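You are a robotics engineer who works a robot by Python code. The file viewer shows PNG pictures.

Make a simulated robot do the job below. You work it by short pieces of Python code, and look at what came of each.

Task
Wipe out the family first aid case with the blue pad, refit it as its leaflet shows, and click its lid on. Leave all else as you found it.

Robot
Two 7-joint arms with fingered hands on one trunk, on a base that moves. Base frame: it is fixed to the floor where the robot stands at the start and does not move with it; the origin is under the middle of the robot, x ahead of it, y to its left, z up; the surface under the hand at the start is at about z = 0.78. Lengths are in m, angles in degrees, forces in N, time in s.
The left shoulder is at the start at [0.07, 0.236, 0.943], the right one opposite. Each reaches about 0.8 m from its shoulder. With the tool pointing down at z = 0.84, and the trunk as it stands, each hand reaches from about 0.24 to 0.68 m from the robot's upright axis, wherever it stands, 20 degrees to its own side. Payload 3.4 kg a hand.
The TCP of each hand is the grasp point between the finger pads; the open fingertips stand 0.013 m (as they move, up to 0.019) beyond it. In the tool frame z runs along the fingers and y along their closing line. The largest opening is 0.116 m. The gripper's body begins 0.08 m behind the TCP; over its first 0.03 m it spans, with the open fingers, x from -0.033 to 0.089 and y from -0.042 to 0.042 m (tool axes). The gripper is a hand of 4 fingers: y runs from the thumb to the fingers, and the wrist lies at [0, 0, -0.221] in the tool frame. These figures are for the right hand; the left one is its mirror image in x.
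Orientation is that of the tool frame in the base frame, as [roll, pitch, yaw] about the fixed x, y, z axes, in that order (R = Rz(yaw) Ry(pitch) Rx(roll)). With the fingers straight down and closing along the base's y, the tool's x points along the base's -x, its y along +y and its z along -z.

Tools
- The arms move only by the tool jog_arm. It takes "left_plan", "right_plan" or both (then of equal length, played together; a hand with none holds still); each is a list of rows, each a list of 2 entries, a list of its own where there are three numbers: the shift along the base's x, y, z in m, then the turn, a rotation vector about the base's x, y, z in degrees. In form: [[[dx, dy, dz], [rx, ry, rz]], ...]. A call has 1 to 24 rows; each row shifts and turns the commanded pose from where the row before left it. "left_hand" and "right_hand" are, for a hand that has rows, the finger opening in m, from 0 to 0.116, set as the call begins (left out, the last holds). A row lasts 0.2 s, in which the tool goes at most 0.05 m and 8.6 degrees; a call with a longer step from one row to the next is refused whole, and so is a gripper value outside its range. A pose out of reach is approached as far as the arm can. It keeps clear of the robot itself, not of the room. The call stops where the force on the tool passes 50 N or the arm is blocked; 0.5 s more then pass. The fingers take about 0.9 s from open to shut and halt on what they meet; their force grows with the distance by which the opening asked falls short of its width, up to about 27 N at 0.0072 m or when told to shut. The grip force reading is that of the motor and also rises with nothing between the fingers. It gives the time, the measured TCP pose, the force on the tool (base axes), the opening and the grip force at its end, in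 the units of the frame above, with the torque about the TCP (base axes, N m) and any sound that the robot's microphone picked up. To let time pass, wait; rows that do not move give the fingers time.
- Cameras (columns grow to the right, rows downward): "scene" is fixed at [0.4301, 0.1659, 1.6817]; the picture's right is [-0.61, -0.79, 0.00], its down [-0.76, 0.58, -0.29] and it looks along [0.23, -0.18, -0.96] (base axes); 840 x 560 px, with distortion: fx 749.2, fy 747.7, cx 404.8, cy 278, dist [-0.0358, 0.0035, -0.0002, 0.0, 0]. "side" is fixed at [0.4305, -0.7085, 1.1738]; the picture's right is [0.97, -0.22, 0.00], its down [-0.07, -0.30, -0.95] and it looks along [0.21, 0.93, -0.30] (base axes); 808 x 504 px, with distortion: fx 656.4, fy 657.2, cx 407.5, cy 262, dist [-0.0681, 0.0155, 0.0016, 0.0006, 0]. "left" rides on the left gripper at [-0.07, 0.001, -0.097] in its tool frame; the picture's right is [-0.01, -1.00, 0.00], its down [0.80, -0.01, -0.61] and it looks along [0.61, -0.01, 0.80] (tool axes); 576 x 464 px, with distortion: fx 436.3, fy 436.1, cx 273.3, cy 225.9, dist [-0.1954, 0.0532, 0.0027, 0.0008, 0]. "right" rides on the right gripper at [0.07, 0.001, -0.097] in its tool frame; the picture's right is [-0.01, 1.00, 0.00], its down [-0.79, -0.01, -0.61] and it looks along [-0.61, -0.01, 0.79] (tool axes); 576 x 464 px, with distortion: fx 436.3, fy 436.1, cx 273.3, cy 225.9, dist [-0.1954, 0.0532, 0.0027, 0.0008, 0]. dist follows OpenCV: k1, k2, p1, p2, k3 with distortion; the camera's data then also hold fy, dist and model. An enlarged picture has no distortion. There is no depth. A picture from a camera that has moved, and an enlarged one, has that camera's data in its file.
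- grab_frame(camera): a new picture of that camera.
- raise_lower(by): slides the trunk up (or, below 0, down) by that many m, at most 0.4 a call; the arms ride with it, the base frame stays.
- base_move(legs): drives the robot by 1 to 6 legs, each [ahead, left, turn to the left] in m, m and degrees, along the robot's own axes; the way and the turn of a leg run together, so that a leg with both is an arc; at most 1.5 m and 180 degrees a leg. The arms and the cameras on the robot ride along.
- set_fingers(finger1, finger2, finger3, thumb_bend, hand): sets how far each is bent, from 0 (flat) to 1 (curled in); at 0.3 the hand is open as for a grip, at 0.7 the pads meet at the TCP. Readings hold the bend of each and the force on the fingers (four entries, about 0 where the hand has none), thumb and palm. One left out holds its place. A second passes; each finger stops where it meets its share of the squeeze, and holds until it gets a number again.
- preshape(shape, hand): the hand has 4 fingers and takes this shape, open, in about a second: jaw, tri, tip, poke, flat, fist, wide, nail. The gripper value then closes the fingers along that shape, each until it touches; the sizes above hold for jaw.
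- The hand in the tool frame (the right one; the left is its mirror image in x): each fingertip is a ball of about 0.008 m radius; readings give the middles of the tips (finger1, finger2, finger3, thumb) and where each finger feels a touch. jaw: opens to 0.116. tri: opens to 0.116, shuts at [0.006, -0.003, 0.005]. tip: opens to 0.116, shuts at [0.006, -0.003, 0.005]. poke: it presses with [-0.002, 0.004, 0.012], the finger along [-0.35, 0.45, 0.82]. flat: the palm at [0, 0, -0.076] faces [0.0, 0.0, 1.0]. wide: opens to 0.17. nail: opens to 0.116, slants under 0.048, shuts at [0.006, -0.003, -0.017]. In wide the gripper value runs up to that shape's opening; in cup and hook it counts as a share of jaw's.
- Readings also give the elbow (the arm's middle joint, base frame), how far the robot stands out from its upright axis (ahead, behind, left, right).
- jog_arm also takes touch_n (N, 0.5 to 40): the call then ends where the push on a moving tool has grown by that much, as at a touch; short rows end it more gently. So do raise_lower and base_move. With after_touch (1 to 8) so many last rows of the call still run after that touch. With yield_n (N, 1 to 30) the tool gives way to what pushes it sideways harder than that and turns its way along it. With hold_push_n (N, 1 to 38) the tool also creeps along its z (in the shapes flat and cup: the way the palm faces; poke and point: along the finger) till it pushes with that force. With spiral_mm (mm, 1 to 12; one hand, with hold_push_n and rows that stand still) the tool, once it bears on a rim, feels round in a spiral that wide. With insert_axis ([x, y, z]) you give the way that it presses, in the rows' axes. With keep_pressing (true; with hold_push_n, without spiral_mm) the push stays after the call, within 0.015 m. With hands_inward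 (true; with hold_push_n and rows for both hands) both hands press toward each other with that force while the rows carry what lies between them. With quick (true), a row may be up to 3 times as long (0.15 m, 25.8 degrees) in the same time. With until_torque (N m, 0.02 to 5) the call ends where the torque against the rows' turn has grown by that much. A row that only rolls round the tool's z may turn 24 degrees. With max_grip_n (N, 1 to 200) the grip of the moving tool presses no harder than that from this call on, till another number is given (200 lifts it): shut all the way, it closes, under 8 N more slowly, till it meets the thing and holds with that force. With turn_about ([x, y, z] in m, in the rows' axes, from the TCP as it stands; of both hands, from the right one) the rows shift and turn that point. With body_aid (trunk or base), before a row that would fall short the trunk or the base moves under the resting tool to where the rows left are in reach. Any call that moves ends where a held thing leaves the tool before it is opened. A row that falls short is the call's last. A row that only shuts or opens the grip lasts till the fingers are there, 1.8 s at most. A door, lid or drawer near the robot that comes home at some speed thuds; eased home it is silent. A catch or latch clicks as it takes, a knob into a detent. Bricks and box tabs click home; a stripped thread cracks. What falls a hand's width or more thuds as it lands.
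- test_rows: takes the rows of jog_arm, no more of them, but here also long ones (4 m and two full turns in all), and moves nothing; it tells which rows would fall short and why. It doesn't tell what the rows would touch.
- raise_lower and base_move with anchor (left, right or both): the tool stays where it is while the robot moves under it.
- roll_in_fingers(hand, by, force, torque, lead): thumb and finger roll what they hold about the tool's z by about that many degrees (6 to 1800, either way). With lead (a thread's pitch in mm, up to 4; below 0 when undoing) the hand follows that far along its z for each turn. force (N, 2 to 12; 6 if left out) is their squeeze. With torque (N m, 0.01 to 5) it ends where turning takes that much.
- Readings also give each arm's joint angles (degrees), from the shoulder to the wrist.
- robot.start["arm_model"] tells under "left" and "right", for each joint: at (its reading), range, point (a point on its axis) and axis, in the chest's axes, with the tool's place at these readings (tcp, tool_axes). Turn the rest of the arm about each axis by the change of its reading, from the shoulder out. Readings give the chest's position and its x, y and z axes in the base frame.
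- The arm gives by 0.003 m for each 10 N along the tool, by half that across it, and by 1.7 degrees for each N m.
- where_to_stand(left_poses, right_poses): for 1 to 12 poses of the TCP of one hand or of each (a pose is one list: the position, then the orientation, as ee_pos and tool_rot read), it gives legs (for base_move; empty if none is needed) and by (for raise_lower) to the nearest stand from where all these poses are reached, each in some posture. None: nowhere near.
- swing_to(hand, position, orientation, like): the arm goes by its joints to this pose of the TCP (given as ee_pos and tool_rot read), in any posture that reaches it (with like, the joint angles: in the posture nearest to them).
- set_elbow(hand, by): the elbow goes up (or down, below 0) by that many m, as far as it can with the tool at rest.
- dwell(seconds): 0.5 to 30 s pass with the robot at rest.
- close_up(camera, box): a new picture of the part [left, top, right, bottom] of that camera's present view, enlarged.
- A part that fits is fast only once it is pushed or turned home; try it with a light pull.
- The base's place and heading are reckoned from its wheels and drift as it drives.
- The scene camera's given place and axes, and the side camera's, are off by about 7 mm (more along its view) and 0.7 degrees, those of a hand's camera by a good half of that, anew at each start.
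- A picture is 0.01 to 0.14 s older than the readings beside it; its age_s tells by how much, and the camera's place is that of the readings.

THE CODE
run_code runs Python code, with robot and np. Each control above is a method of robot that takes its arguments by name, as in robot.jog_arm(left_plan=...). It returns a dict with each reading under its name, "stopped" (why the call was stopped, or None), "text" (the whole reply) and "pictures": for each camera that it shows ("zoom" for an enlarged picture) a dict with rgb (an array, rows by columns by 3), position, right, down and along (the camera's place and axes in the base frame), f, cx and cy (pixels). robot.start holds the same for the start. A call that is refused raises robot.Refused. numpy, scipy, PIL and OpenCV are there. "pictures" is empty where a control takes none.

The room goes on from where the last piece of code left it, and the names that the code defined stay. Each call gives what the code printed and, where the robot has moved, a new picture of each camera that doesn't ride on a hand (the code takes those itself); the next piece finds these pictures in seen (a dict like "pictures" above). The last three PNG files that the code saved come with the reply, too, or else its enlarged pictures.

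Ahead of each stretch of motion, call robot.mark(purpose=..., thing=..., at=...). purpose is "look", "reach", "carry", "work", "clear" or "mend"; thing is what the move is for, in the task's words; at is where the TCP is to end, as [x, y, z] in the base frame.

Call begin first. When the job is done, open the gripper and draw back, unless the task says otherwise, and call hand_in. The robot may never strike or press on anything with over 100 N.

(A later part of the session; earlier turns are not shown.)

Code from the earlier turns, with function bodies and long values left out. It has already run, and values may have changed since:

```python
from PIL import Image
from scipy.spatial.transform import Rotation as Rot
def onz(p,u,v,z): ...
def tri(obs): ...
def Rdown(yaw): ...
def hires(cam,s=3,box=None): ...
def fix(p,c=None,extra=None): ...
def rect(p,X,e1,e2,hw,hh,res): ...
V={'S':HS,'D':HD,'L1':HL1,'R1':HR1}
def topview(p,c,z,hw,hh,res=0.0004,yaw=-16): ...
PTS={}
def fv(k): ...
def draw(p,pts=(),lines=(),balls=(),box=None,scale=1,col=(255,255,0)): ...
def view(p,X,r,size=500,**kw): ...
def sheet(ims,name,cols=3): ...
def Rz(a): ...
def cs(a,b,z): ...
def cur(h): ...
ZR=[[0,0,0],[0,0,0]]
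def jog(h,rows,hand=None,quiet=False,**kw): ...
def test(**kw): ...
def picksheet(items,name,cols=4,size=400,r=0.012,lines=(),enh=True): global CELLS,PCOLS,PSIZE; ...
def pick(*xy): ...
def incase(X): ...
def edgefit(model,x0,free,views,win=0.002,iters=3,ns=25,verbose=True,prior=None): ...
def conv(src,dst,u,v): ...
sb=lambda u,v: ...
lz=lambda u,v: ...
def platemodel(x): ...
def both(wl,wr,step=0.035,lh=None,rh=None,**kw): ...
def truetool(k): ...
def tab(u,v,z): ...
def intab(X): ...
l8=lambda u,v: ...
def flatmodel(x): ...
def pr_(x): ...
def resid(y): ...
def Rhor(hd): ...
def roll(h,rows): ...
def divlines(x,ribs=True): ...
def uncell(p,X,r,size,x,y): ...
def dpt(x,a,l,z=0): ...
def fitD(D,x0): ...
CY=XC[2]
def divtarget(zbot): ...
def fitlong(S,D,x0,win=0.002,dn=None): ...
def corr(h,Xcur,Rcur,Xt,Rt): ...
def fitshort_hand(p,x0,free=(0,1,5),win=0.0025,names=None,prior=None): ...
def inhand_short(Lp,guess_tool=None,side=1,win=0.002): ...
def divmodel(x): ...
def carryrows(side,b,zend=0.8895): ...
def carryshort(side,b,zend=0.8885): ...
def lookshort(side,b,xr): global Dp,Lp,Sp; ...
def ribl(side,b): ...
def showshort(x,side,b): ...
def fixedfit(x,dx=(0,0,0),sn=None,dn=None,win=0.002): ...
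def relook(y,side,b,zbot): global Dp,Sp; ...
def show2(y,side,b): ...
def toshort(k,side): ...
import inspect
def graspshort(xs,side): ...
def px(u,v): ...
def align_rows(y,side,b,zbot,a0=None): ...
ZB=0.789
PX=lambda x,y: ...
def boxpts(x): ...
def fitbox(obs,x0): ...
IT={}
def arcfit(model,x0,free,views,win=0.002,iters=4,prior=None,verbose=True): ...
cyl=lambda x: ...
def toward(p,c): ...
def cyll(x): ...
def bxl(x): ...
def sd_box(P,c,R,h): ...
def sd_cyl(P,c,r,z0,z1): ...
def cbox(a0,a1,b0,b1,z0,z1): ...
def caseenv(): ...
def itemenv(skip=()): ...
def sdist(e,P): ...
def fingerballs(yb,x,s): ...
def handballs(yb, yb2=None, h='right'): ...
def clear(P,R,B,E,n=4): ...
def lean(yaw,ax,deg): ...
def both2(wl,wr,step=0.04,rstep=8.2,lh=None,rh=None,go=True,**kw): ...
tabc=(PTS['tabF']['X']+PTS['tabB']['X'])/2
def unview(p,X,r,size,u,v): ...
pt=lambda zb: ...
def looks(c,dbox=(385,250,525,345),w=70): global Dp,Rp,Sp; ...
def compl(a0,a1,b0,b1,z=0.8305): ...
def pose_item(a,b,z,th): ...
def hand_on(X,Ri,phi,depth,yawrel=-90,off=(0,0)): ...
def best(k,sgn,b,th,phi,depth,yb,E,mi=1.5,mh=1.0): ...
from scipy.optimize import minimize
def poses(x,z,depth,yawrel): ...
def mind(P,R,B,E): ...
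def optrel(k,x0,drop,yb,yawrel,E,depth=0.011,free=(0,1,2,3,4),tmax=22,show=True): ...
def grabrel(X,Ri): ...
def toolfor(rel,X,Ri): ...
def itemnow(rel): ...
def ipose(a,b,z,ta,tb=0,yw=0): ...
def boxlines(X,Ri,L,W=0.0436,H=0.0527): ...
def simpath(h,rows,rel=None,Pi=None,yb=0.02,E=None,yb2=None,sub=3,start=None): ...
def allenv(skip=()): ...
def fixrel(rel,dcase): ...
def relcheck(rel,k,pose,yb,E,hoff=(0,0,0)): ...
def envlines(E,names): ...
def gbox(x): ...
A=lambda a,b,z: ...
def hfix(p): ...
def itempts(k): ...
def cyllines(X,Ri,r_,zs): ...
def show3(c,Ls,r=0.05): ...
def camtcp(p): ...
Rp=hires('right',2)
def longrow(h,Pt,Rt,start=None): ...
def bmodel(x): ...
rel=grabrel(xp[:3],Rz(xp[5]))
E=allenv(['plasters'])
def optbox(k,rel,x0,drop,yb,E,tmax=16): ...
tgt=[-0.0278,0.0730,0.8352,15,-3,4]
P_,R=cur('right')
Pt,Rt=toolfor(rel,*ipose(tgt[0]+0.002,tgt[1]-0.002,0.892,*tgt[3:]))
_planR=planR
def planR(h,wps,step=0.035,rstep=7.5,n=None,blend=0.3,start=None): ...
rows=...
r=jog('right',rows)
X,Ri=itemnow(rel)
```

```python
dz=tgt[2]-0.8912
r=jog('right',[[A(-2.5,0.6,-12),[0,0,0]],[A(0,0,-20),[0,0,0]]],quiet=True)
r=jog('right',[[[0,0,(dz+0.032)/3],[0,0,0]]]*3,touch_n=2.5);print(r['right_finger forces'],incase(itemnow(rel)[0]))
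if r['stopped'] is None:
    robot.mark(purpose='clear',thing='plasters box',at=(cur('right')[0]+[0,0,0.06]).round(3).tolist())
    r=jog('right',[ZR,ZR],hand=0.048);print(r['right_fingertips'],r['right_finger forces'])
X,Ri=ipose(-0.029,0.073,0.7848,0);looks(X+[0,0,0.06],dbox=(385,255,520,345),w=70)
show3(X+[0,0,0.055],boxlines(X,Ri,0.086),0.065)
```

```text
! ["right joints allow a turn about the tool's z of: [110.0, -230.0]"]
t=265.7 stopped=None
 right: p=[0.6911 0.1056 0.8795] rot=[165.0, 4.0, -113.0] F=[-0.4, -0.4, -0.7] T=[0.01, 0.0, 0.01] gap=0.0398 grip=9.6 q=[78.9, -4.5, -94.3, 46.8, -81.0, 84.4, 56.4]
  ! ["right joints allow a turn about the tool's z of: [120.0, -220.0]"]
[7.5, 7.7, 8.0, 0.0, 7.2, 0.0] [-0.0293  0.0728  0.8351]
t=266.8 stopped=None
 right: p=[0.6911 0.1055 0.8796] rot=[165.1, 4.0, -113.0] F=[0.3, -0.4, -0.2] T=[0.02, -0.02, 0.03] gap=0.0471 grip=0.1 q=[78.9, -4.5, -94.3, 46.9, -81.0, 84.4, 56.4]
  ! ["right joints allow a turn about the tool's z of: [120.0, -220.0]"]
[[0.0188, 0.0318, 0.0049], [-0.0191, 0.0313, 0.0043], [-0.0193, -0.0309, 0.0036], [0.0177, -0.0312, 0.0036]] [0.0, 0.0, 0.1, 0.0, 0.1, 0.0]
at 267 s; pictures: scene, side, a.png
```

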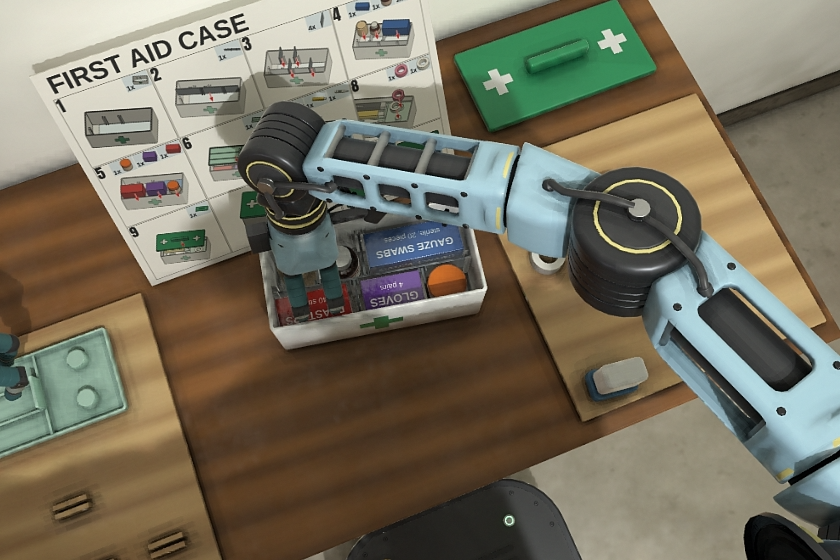

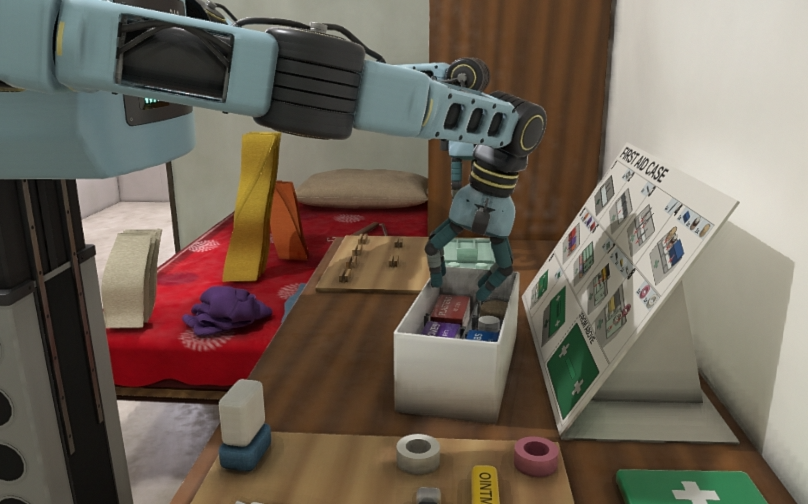

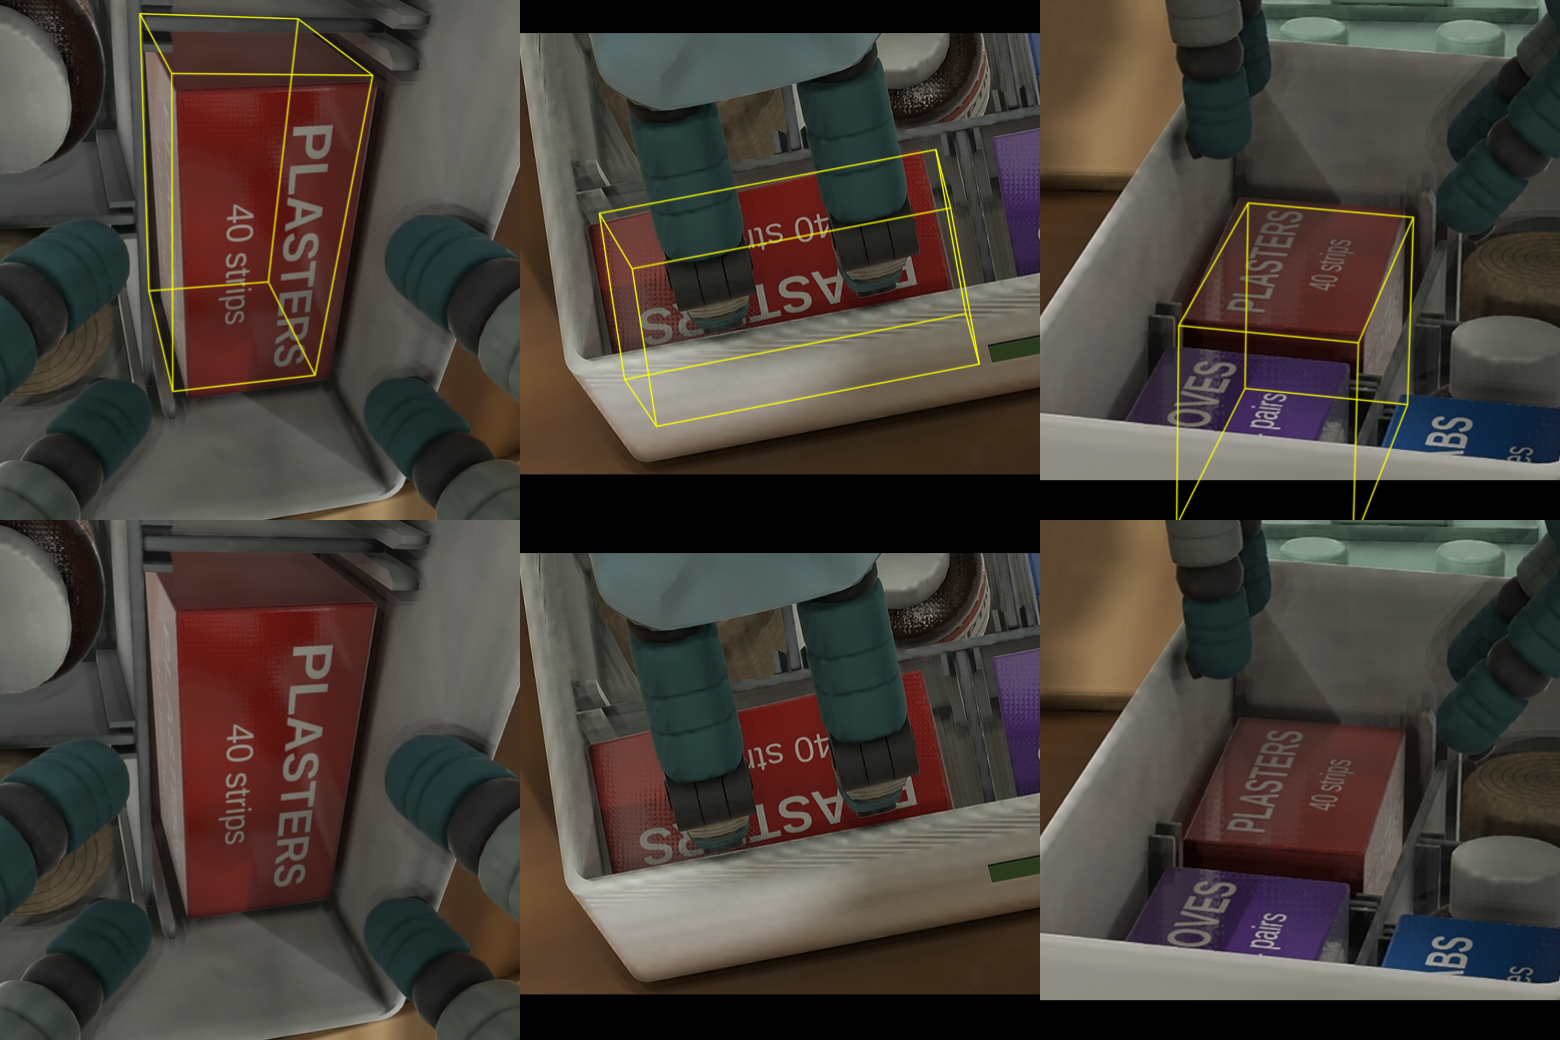

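```python
IT['plasters']=np.r_[cs(-0.030,0.0765,0)[:2],CY+93,0.086,0.0436,0.0527,0.7848]
V['L44']=hires('left',2);V['St44']=hires('scene',6,[0,315,140,470])
Image.fromarray(V['L44']['rgb']).save('a.png');Image.fromarray(V['St44']['rgb']).save('b.png')
print([k for k,v in V.items() if v.get('cam')=='left'],[np.round(V[k]['position'],3) for k,v in V.items() if v.get('cam')=='left'])
print(cur('left')[0])
```

```text
['L1', 'L2', 'L2z', 'L13', 'L14', 'L16', 'L17', 'L18', 'L19', 'L26', 'L31', 'L44'] [array([0.796, 0.205, 1.12 ]), array([0.697, 0.562, 1.046]), array([0.698, 0.561, 1.048]), array([0.695, 0.542, 0.926]), array([0.693, 0.074, 1.025]), array([0.723, 0.473, 1.01 ]), array([0.731, 0.463, 0.912]), array([0.732, 0.465, 0.935]), array([0.626, 0.334, 0.923]), array([0.592, 0.474, 0.976]), array([0.871, 0.416, 1.061]), array([0.872, 0.415, 1.011])]
[0.8057 0.4345 0.9145]
at 267 s; pictures: a.png, b.png
```

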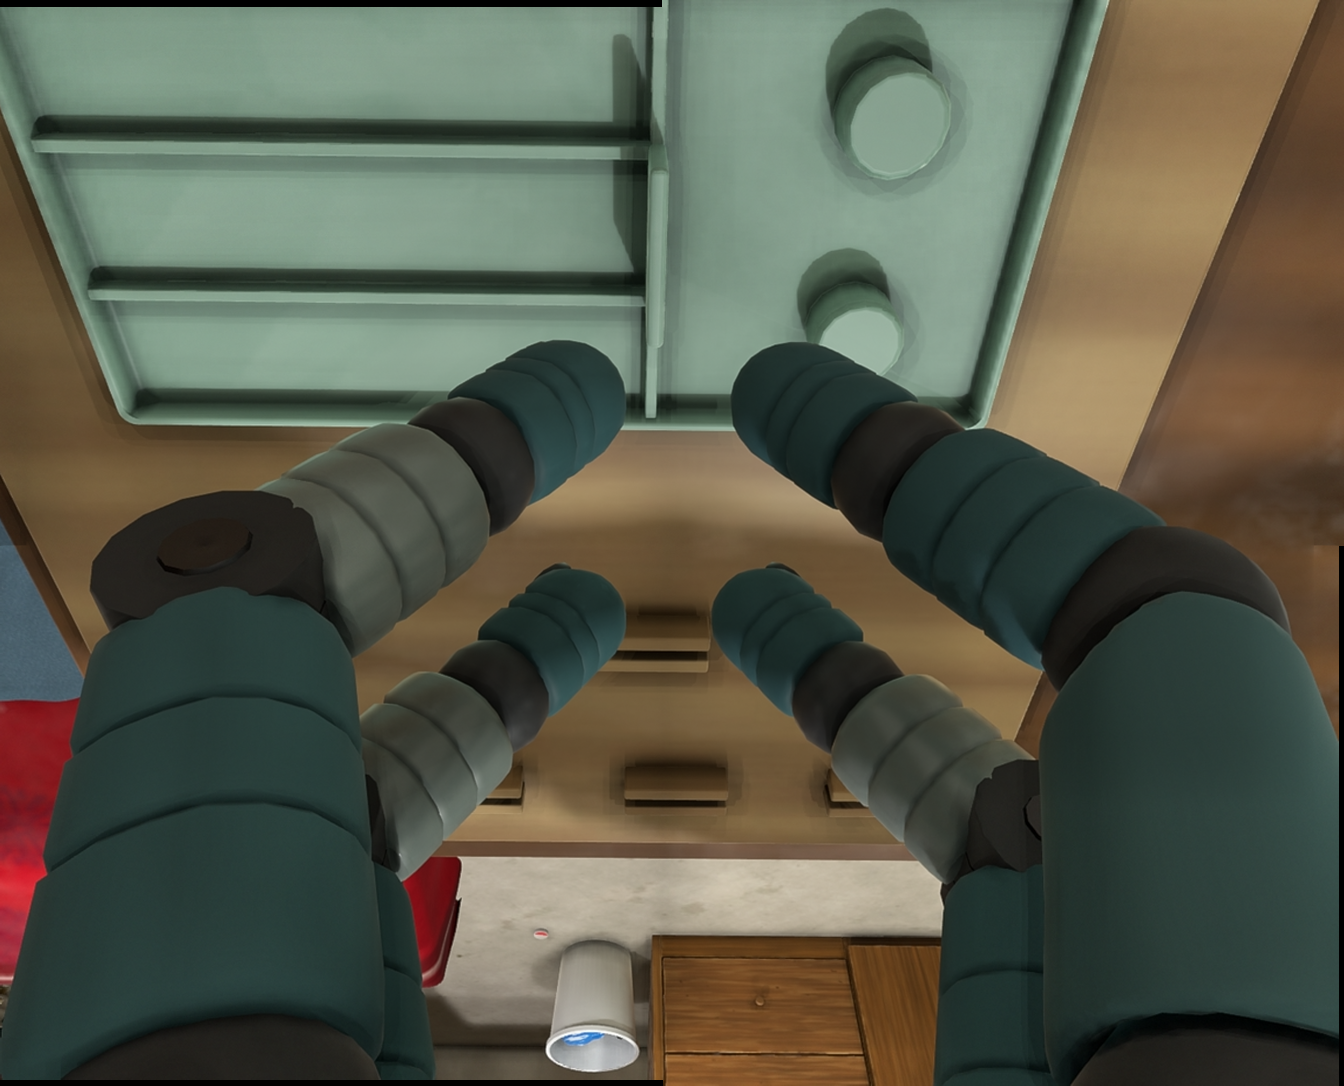

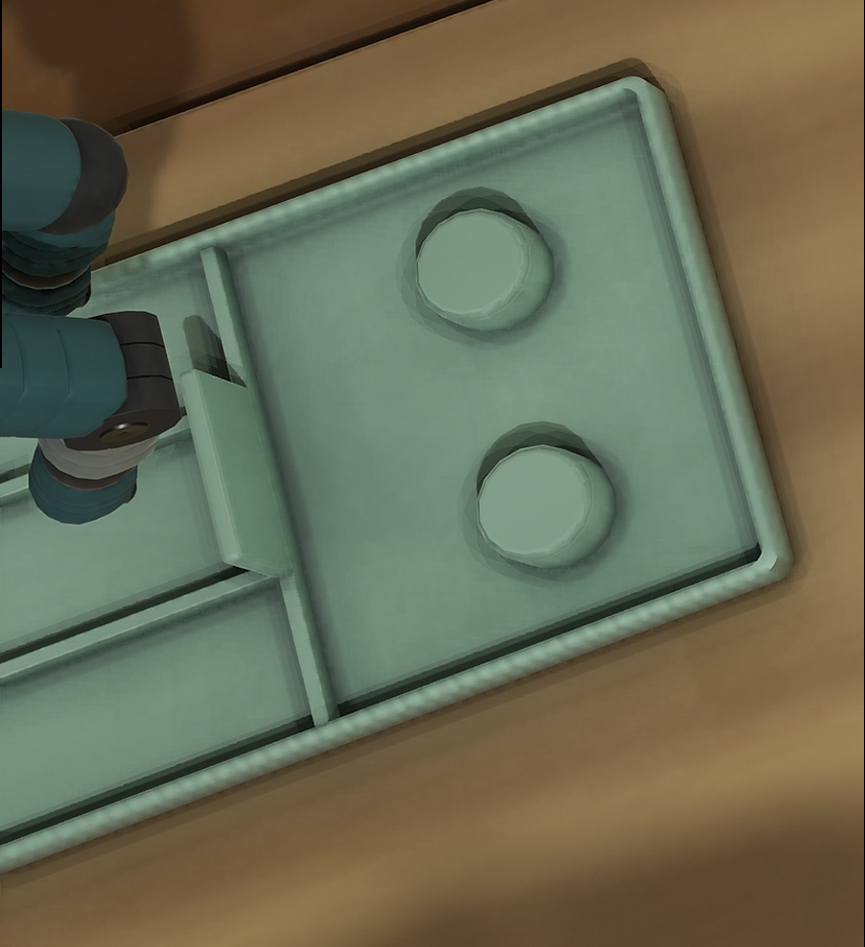

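```python
def traymodel(x):
    cx,cy,cz,rx,ry,yaw,W,L,zr,bt,zt,TL,la,zl=x;R=Rz(yaw)@Rot.from_euler('xy',[rx,ry],degrees=True).as_matrix();f=lambda a,b,z:np.array([cx,cy,cz])+R@np.array([a,b,z])
    w,l=W/2,L/2;M={}
    M['oB']=(f(w,l,zr),f(w,-l,zr));M['oF']=(f(-w,l,zr),f(-w,-l,zr));M['oL']=(f(-w,l,zr),f(w,l,zr));M['oR']=(f(-w,-l,zr),f(w,-l,zr))
    M['bB']=(f(w,l,.001),f(w,-l,.001));M['bF']=(f(-w,l,.001),f(-w,-l,.001));M['bL']=(f(-w,l,.001),f(w,l,.001));M['bR']=(f(-w,-l,.001),f(w,-l,.001))
    t=0.002
    M['tL']=(f(-TL/2,bt+t,zt),f(TL/2,bt+t,zt));M['tR']=(f(-TL/2,bt-t,zt),f(TL/2,bt-t,zt));M['tF']=(f(-TL/2,bt-t,zt),f(-TL/2,bt+t,zt));M['tB']=(f(TL/2,bt-t,zt),f(TL/2,bt+t,zt))
    M['vF']=(f(-TL/2,bt-t,zt),f(-TL/2,bt-t,zl));M['vB']=(f(TL/2,bt-t,zt),f(TL/2,bt-t,zl))
    for n,s in(('1',1),('2',-1)):
        M['lb'+n]=(f(s*la+.0015,l,zl),f(s*la+.0015,bt,zl));M['lf'+n]=(f(s*la-.0015,l,zl),f(s*la-.0015,bt,zl))
    return M
tl=lambda x:[np.array(v) for v in traymodel(x).values()]
pL=hfix(V['L44']);pT=fv('St44');pL2=hfix(V['L31'])
for nm,(u,v),z in[('FL',(122,424),0.799),('FR',(988,428),0.799),('lane1L',(35,145),0.798),('lane1R',(650,152),0.798),('lane2L',(92,295),0.798),('lane2R',(645,301),0.798),('tabB',(659,170),0.8205),('tabF',(656,347),0.8205)]:
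    print(nm,intab(onz(pL,u,v,z)).round(4))
for nm,(u,v),z in[('BR',(650,68),0.799),('FR',(793,578),0.799),('tabB',(190,371),0.8205),('tabF',(230,564),0.8205)]:
    print(nm,intab(onz(pT,u,v,z)).round(4))
for a_,b_ in[((659,170),(190,371)),((656,347),(230,564)),((899,128),(473,262)),((650,152),(190,420))]:
    X,e=tri([(pL,*a_),(pT,*b_)]);print(intab(X).round(4),e.round(4))
```

```text
FL [0.6073 0.7869 0.799 ]
FR [0.6049 0.5477 0.799 ]
lane1L [0.6792 0.7813 0.798 ]
lane1R [0.677  0.6415 0.798 ]
lane2L [0.6438 0.7818 0.798 ]
lane2R [0.6416 0.6426 0.798 ]
tabB [0.6788 0.64   0.8205]
tabF [0.6395 0.6402 0.8205]
BR [0.7125 0.5464 0.799 ]
FR [0.6013 0.548  0.799 ]
tabB [0.6794 0.6396 0.8205]
tabF [0.6396 0.6414 0.8205]
[0.6791 0.6397 0.8208] [0.0003 0.0003]
[0.6396 0.6406 0.8213] [0.0005 0.0005]
[0.684  0.5878 0.8068] [0.0004 0.0004]
[0.6768 0.6445 0.8064] [0.0036 0.0036]
at 267 s; pictures: none, as the robot has not moved
```

```python
c0=tab(0.6595,0.6672,ZB)
x0=[c0[0],c0[1],ZB,0,0,-16.9,0.1075,0.2385,0.009,-0.027,0.032,0.040,0.0177,0.009]
xt=edgefit(traymodel,x0,[0,1,5,6,7,8,9,10,11,12,13],[(pL,[('oF',0.06,0.35),('oL',0.1,0.6),('oR',0.1,0.7),'tL','tR',('tF',.3,.7),('lb1',.1,.9),('lf1',.1,.9),('lb2',.1,.9),('lf2',.1,.9)]),(pL2,['oF',('oL',0.1,0.6),('oR',0.1,0.7)]),(pT,[('oB',0.55,0.95),('bF',0.55,0.95),'bR','tL',('vF',0.1,0.7),('vB',0.1,0.7)])],win=0.0015,iters=4,ns=10,prior=[.003,.003,1,1,1,1,.002,.002,.003,.003,.002,.002,.002,.002])
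print(xt.round(4))
Image.fromarray(draw(pL,lines=tl(xt),box=[0,0,1344,560],scale=1.1)).save('a.png');Image.fromarray(draw(pT,lines=tl(xt))).save('b.png')
Dp=hires('side',6,[410,215,544,299]);sheet([view(fix(Dp),tabc-[0,0,0.02],0.075,800,lines=tl(xt))],'c.png',1)
```

```text
{'le:oF': (20, 0.13, 0.37), 'le:oL': (20, -0.0, 0.14), 'le:oR': (20, 0.0, 0.04), 'le:tL': (10, 0.25, 0.09), 'le:tR': (10, -0.14, 0.05), 'le:tF': (9, 0.23, 0.17), 'le:lb1': (10, -0.11, 0.05), 'le:lf1': (10, 0.09, 0.02), 'le:lb2': (10, -0.07, 0.06), 'le:lf2': (10, 0.06, 0.04), 'sc:oB': (10, 0.1, 0.06), 'sc:bF': (10, 0.09, 0.04), 'sc:bR': (10, -0.07, 0.04), 'sc:tL': (10, -0.07, 0.1), 'sc:vF': (10, 0.07, 0.26), 'sc:vB': (10, -0.11, 0.0)}
[  0.8181   0.4587   0.789    0.       0.     -16.9566   0.1072   0.2354   0.0124  -0.026    0.0316   0.0394   0.0175   0.0102]
at 267 s; pictures: a.png, b.png, c.png
```

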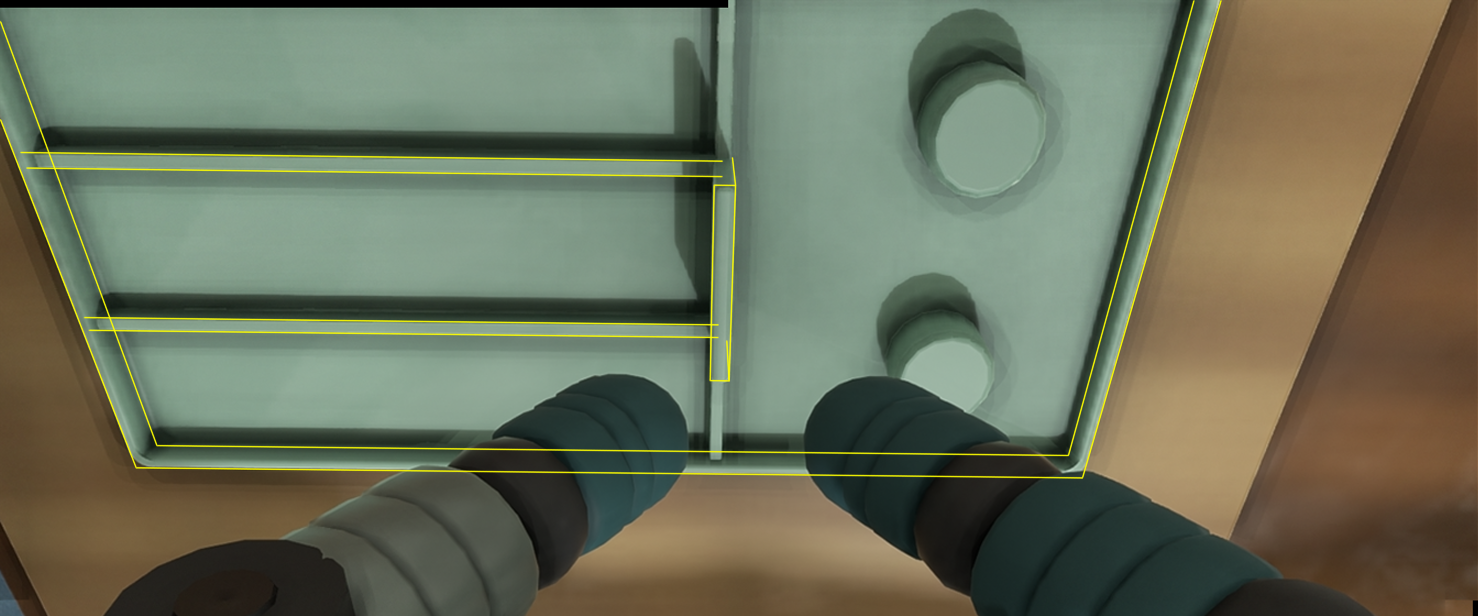

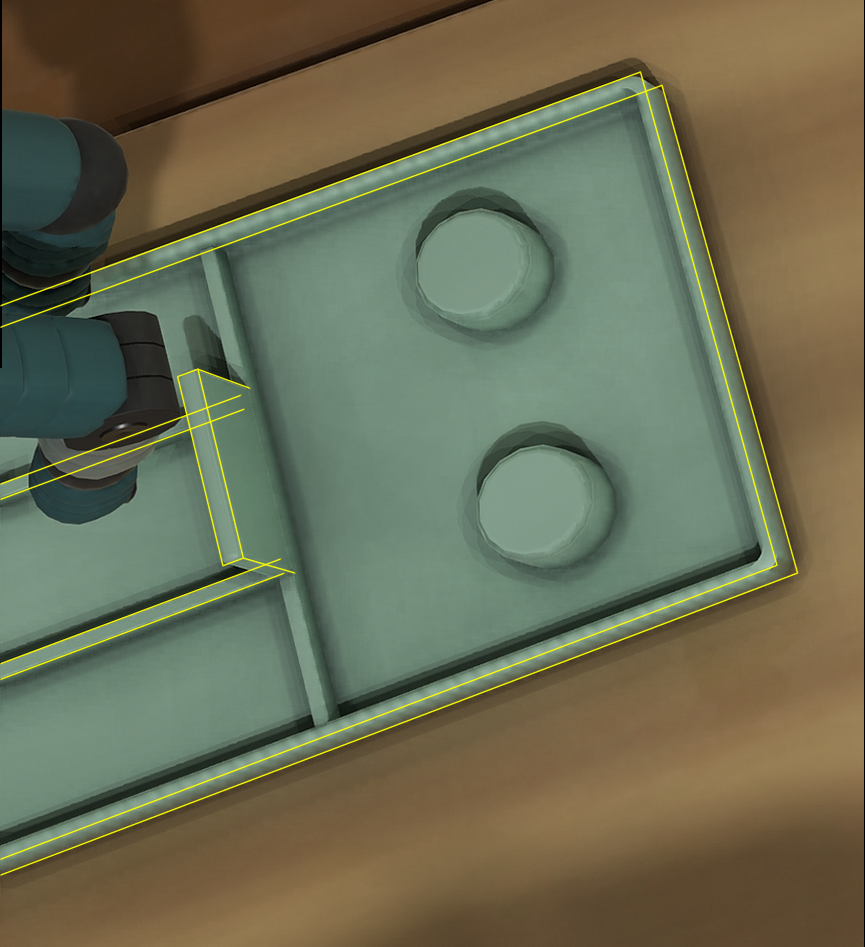

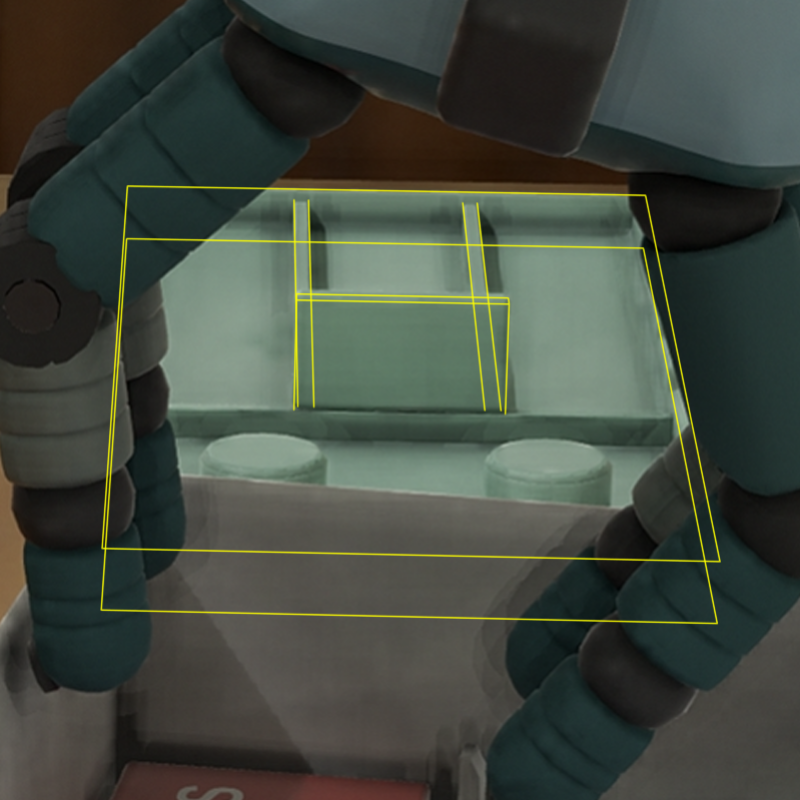

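```python
pB=fv('S31')
tv=topview(pB,(0.55,-0.23),0.803,0.125,0.2,res=0.0003)
print(type(tv), tv.shape if hasattr(tv,'shape') else tv.keys())
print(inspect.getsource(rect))
Image.fromarray(tv if hasattr(tv,'shape') else tv['rgb']).save('a.png')
z=robot.close_up(camera='scene',box=[278,92,363,160])['pictures']['zoom']['rgb']
q=fv('S');c=(np.array([320,128])-[404.8,278])*4+[V['S']['cx'],V['S']['cy']]
Image.fromarray(draw(q,box=[c[0]-200,c[1]-190,c[0]+440,c[1]+130],scale=2.2)).save('b.png')
```

```text
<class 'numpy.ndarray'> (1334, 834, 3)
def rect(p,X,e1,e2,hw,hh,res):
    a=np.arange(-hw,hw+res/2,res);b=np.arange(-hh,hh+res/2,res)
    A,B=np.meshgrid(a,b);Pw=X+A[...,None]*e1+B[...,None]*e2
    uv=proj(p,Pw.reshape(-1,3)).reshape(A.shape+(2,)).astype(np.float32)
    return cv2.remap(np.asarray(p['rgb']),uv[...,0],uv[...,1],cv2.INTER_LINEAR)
at 267 s; pictures: a.png, b.png
```

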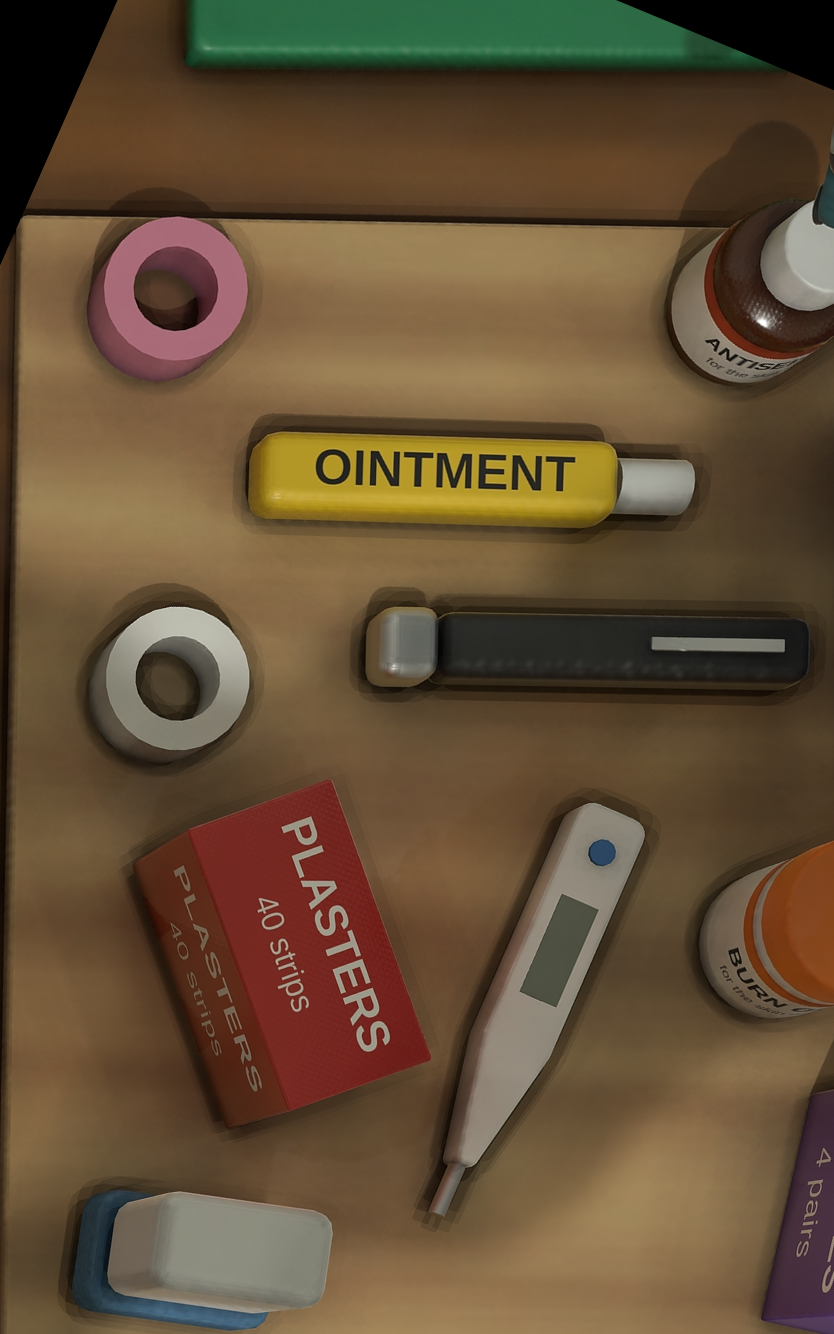

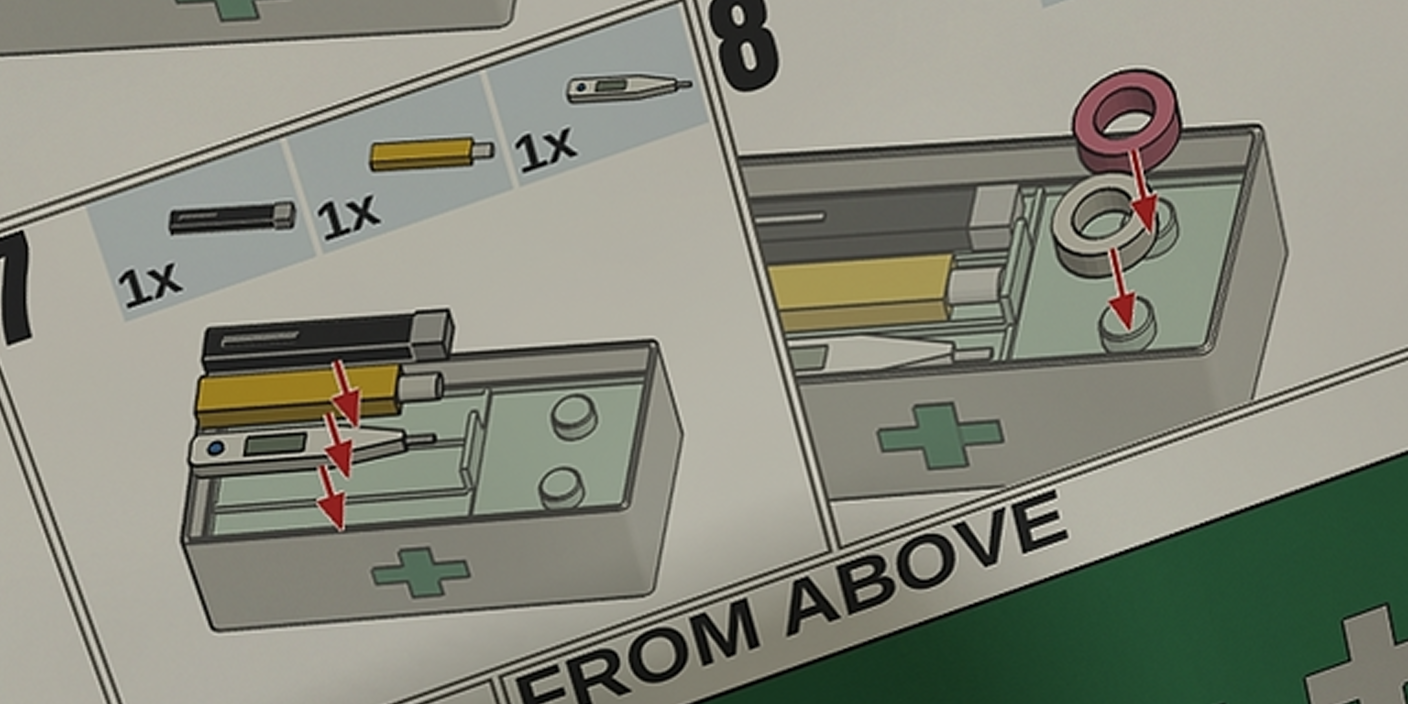

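```python
def tvpt(u,v,c=(0.55,-0.23),z=0.803,hw=0.125,hh=0.2,res=0.0003):
    a=np.radians(-16);uu=np.array([np.cos(a),np.sin(a),0]);vv=np.array([-np.sin(a),np.cos(a),0])
    return np.array([c[0],c[1],z])+(u*res-hw)*(-vv)+(v*res-hh)*(-uu)
items=[('btn',tvpt(602,852),'R40'),('btn',tvpt(602,852),'R38'),('btn',tvpt(602,852),'R39'),('btn',tvpt(602,852),'S31'),
       ('clip',tvpt(652,645),'R33'),('clip',tvpt(652,645),'R34'),('clip',tvpt(652,645),'R1'),('clip',tvpt(652,645),'S31')]
picksheet(items,'a.png',4,380,0.02)
```

```text
at 267 s; pictures: a.png
```

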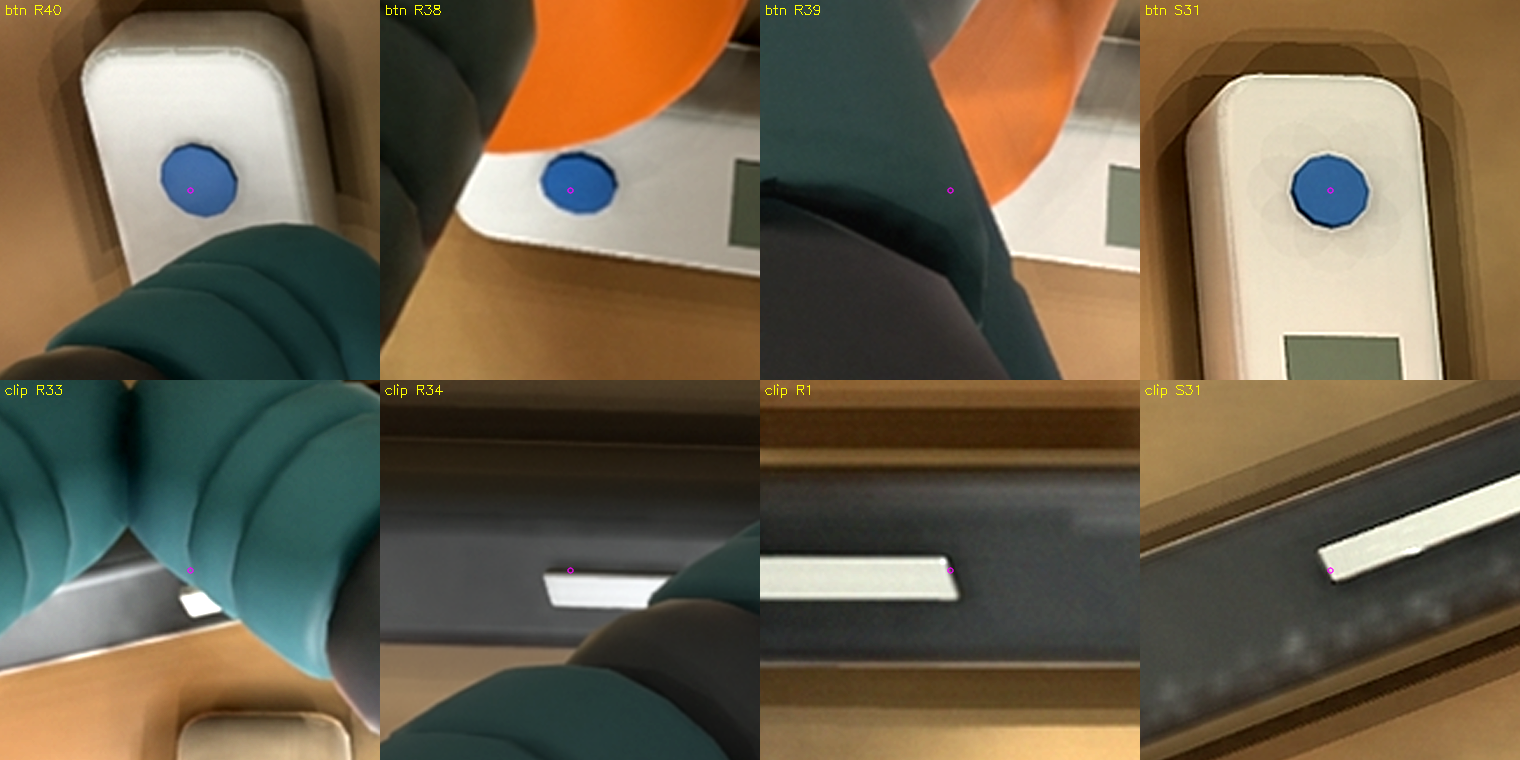

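```python
pick((199,180),(579,183),(1330,190),(188,603),(550,589),(953,578),(1327,565))
for n in('btn','clip'):
    X,e=tri([(fv(k),*uv) for k,uv in PTS[n]['obs'].items()]);PTS[n]['X']=X;print(n,X.round(4),(e*1000).round(1))
ZT=0.8453
def trayenv(z0=ZT,da=0,db=0):
    f=lambda a0,a1,b0,b1,z1:cbox(a0+da,a1+da,b0+db,b1+db,z0,z0+z1)
    E={'tfloor':f(-.0537,.0537,-.1185,.1185,.003),'rimB':f(.0507,.0537,-.1185,.1185,.0115),'rimF':f(-.0537,-.0507,-.1185,.1185,.0115),'rimL':f(-.0537,.0537,.1155,.1185,.0115),'rimR':f(-.0537,.0537,-.1185,-.1155,.0115),
       'lane1':f(.016,.019,-.026,.1185,.0102),'lane2':f(-.019,-.016,-.026,.1185,.0102),'cross':f(-.0537,.0537,-.0275,-.0245,.0102),'tab':f(-.02,.02,-.028,-.024,.032)}
    for n,s in(('pegB',1),('pegF',-1)):E[n]=('c',cs(s*0.0255+da,-0.078+db,0),0.0122,z0,z0+0.018)
    E.update({k:v for k,v in caseenv().items() if k.startswith('wall')});return E
DIM={'pen':(0.131,0.018,0.0175),'thermo':(0.131,0.023,0.013),'oint':(0.131,0.022,0.0173)}
_itempts=itempts
def itempts(k):
    if k not in DIM: return _itempts(k)
    L,W,H=DIM[k];r_=0.002
    sec=[(s*(W/2-r_),0) for s in(-1,1)]+[(s*W/2,z) for s in(-1,1) for z in np.linspace(r_,H-r_,5)]+[(0,0)]
    return np.array([[x_,y_,z] for x_,z in sec for y_ in np.linspace(-L/2,L/2,9)])
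def optlane(k,rel,x0,drop,yb,E,tmax=25):
    Pi=itempts(k);Pi=np.c_[Pi,np.zeros(len(Pi))];B=handballs(yb);z=ZT+0.003+drop;sc=np.array([.002,4])
    def f(u):
        x=np.array(x0)+u*sc;X,Ri=ipose(x[0],0.0455,z,x[1]);P,R=toolfor(rel,X,Ri)
        return -min(mind(X,Ri,Pi,E),mind(P,R,B,E)+0.5)+0.02*abs(x[1])+max(0,abs(x[1])-tmax)
    s=minimize(f,np.zeros(2),method='Nelder-Mead',options=dict(maxfev=150,xatol=0.02,fatol=0.02,initial_simplex=np.r_[np.zeros((1,2)),np.eye(2)]))
    x=np.array(x0)+s.x*sc;print(k,drop,(x*[1000,1]).round(1),end=' ');relcheck(rel,k,ipose(x[0],0.0455,z,x[1]),yb,E);return x
ET=trayenv()
for drop in(0.010,0.013,0.016,0.02):
    optlane('pen',(np.array([0,0,0.0155]),Rdown(90).T),[0.031,-15],drop,0.0175,ET)
for drop in(0.010,0.013,0.016,0.02):
    optlane('thermo',(np.array([0,0,0.013]),Rdown(90).T),[-0.033,15],drop,0.020,ET)
```

```text
btn [ 0.4811 -0.2685  0.8017] [0.5 0.8 0.3]
clip [ 0.5368 -0.2984  0.8062] [0.8 0.3 0.8 0.3]
pen 0.01 [ 27.9 -15.2] {'lane1': 2.4, 'tab': 4.0, 'rimL': 4.5, 'cross': 4.6} {'wallB': 1.9, 'lane1': 3.3, 'tfloor': 7.5}
pen 0.013 [5. 0.] {'tab': 4.0, 'rimL': 6.4, 'lane1': 7.0, 'cross': 7.3} {'lane1': 8.7, 'lane2': 8.7, 'wallB': 13.8}
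pen 0.016 [16.  0.] {'tab': 4.0, 'rimL': 8.7, 'lane1': 8.8, 'wallL': 9.7} {'wallB': 6.3, 'lane1': 16.0, 'lane2': 16.0}
pen 0.02 [18.4  0. ] {'tab': 4.0, 'wallL': 9.7, 'rimL': 12.3, 'lane1': 12.8} {'wallB': 6.5, 'rimB': 18.4, 'lane1': 19.7}
thermo 0.01 [-21.5  13.5] {'lane2': 3.8, 'tab': 4.0, 'rimL': 4.5, 'cross': 4.5} {'wallF': 3.3, 'tfloor': 5.1, 'lane1': 6.7}
thermo 0.013 [2. 0.] {'tab': 4.0, 'rimL': 6.4, 'lane1': 7.3, 'cross': 7.3} {'lane2': 5.8, 'lane1': 6.1, 'tfloor': 13.0}
thermo 0.016 [-3.2 -0. ] {'tab': 4.0, 'rimL': 8.7, 'lane2': 9.4, 'wallL': 9.7} {'lane1': 8.8, 'lane2': 9.3, 'wallF': 13.9}
thermo 0.02 [-13.6  -0. ] {'tab': 4.0, 'wallL': 9.7, 'rimL': 12.3, 'lane2': 13.0} {'wallF': 7.2, 'lane1': 14.9, 'lane2': 17.3}
at 267 s; pictures: none, as the robot has not moved
```

```python
YT=318.9;btn=PTS['btn']['X'];gt=np.r_[btn[:2]-0.040*Rz(YT)[:2,0],0.802]
Rtr=Rz(xt[5]);gtab=np.array([xt[0],xt[1],0.8138])+Rtr@np.array([0,xt[9],0]);YL=xt[5]+180
P_,R=cur('right')
wr=[(P_+np.array(A(-2,-2,52)),None),(np.array([0.56,-0.10,0.935]),285),(gt+[0.012,0.02,0.09],YT),(gt+[0,0,0.055],YT)]
wl=[(gtab+[0,0,0.03],YL)]
rows=planR('right',wr,step=0.042,rstep=8);simpath('right',rows,yb=0.031,E=allenv())
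robot.mark(purpose='reach',thing='tray',at=gtab.round(3).tolist())
r=both2(wl,wr,step=0.042,rstep=8,lh=0.016,rh=0.038)
V['L45']=hires('left',2);pL=hfix(V['L45']);P_,R=cur('left');print(P_-camtcp(V['L45']),P_-gtab)
x2=edgefit(traymodel,xt,[0,1,5],[(pL,['tL','tR',('tF',.3,.7),('lb1',.3,.9),('lf1',.3,.9),('lb2',.3,.7),('lf2',.3,.7)])],win=0.002,iters=4,ns=10);print((x2-xt)[:6])
sheet([view(pL,gtab,0.045,800,lines=tl(x2),balls=[(P_+R@np.array(t_),0.008) for t_ in r['left_fingertips']])],'a.png',1)
```

```text
0:wallF 4; 1:wallF 27; 2:wallF 44; 3:wallF 44; 4:wallF 43; 5:wallR 42; 6:wallR 39; 7:wallR 39; 8:wallR 44; 9:wallR 66; 10:pad 66; 11:pad 67; 12:pad 66; 13:pad 67
t=271.1 stopped=None
 left: p=[0.809  0.432  0.8444] rot=[-179.8, 0.2, 163.3] F=[0.2, -0.5, -1.1] T=[0.05, -0.01, -0.01] gap=0.0148 grip=0.0 q=[49.2, 57.2, -56.1, 77.1, -109.9, 83.2, -75.9]
 right: p=[ 0.4525 -0.2415  0.8567] rot=[-179.9, 0.2, -41.2] F=[0.7, 0.3, 0.4] T=[-0.01, -0.01, 0.0] gap=0.0372 grip=0.0 q=[78.9, 84.7, -103.7, 122.0, -104.5, 69.7, -25.2]
[-0.0003  0.0006  0.    ] [-0.0015 -0.0018  0.0306]
{'le:tL': (10, 0.03, 0.14), 'le:tR': (10, 0.12, 0.47), 'le:tF': (10, 0.07, 0.14), 'le:lb1': (10, -0.02, 0.15), 'le:lf1': (10, 0.12, 0.09), 'le:lb2': (9, -0.16, 0.11), 'le:lf2': (8, 0.1, 0.27)}
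[-0.0009 -0.0003  0.      0.      0.     -0.2203]
at 271 s; pictures: scene, side, a.png
```

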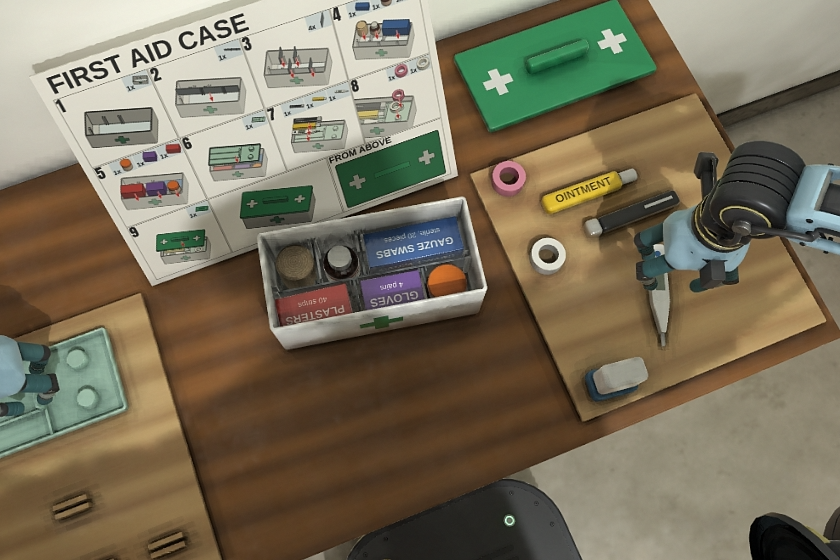

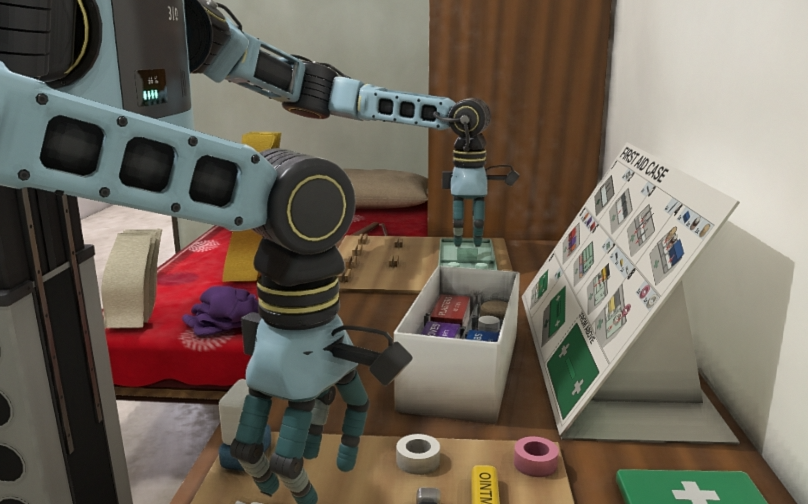

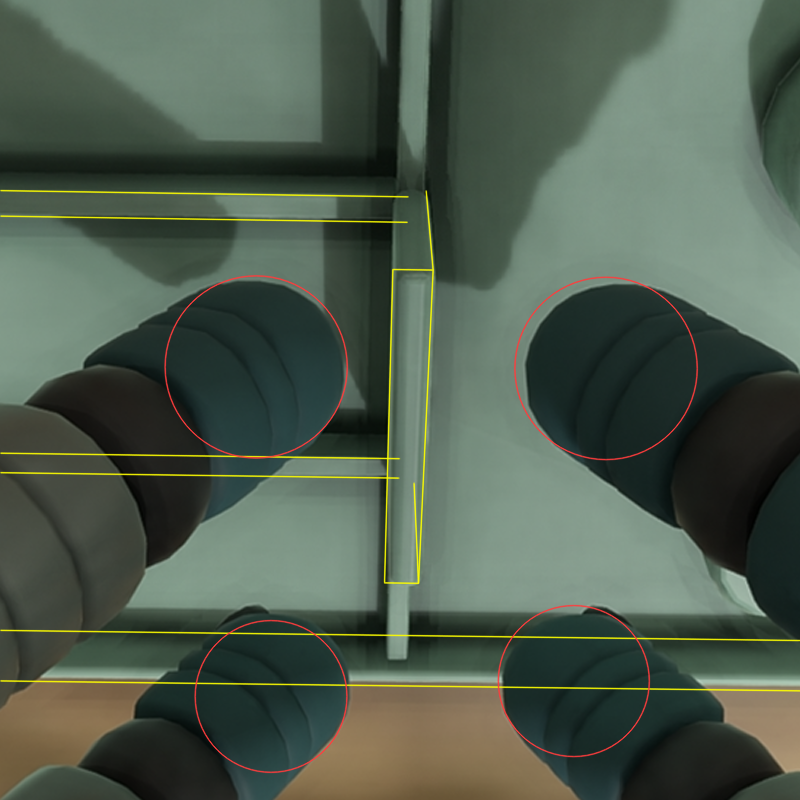

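```python
gtab=np.array([x2[0],x2[1],0.8138])+Rz(x2[5])@np.array([0,xt[9],0]);YL=x2[5]+180
r=jog('left',planR('left',[(gtab+[0,0,0.014],YL),(gtab,YL)],step=0.016))
V['L46']=hires('left',2);pL=hfix(V['L46']);P_,R=cur('left');print(P_-camtcp(V['L46']),P_-gtab)
x3=edgefit(traymodel,x2,[0,1,2,5],[(pL,['tL','tR',('tF',.3,.7),('tB',.3,.7),('lb1',.5,.9),('lf1',.5,.9),('lb2',.3,.7),('lf2',.3,.7)])],win=0.0015,iters=4,ns=10,prior=[.003,.003,.001,1,1,1]+[1]*8);print((x3-x2)[:6])
M=traymodel(x3);print([(R.T@(np.mean(M[k],0)-P_)*1000).round(1) for k in('tB','tF')])
Dp=hires('side',6,[410,215,544,299])
sheet([view(pL,gtab,0.045,700,lines=tl(x3),balls=[(P_+R@np.array(t_),0.008) for t_ in r['left_fingertips']]),view(fix(Dp),gtab,0.04,700)],'a.png',2)
```

```text
t=272.2 stopped=None
 left: p=[0.8113 0.4345 0.8148] rot=[179.4, -0.2, 162.4] F=[0.1, -0.5, -0.3] T=[0.0, -0.01, 0.0] gap=0.0148 grip=0.1 q=[47.8, 54.7, -57.5, 72.9, -111.4, 79.9, -78.0]
  ! ["left joints allow a turn about the tool's z of: [90.0, -270.0]"]
[0.0018 0.0001 0.0006] [0.0018 0.0009 0.001 ]
{'le:tL': (10, -0.09, 0.22), 'le:tR': (10, 0.22, 0.34), 'le:tF': (10, -0.05, 0.21), 'le:tB': (10, 0.08, 0.03), 'le:lb1': (9, -0.05, 0.22), 'le:lf1': (8, 0.19, 0.23), 'le:lb2': (4, 0.17, 0.34), 'le:lf2': (3, -0.4, 0.37)}
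[ 0.0011  0.0008 -0.0001  0.      0.     -0.5507]
[array([-18.8,  -0.3,  -5.8]), array([20.6, -0.2, -5.7])]
at 272 s; pictures: scene, side, a.png
```

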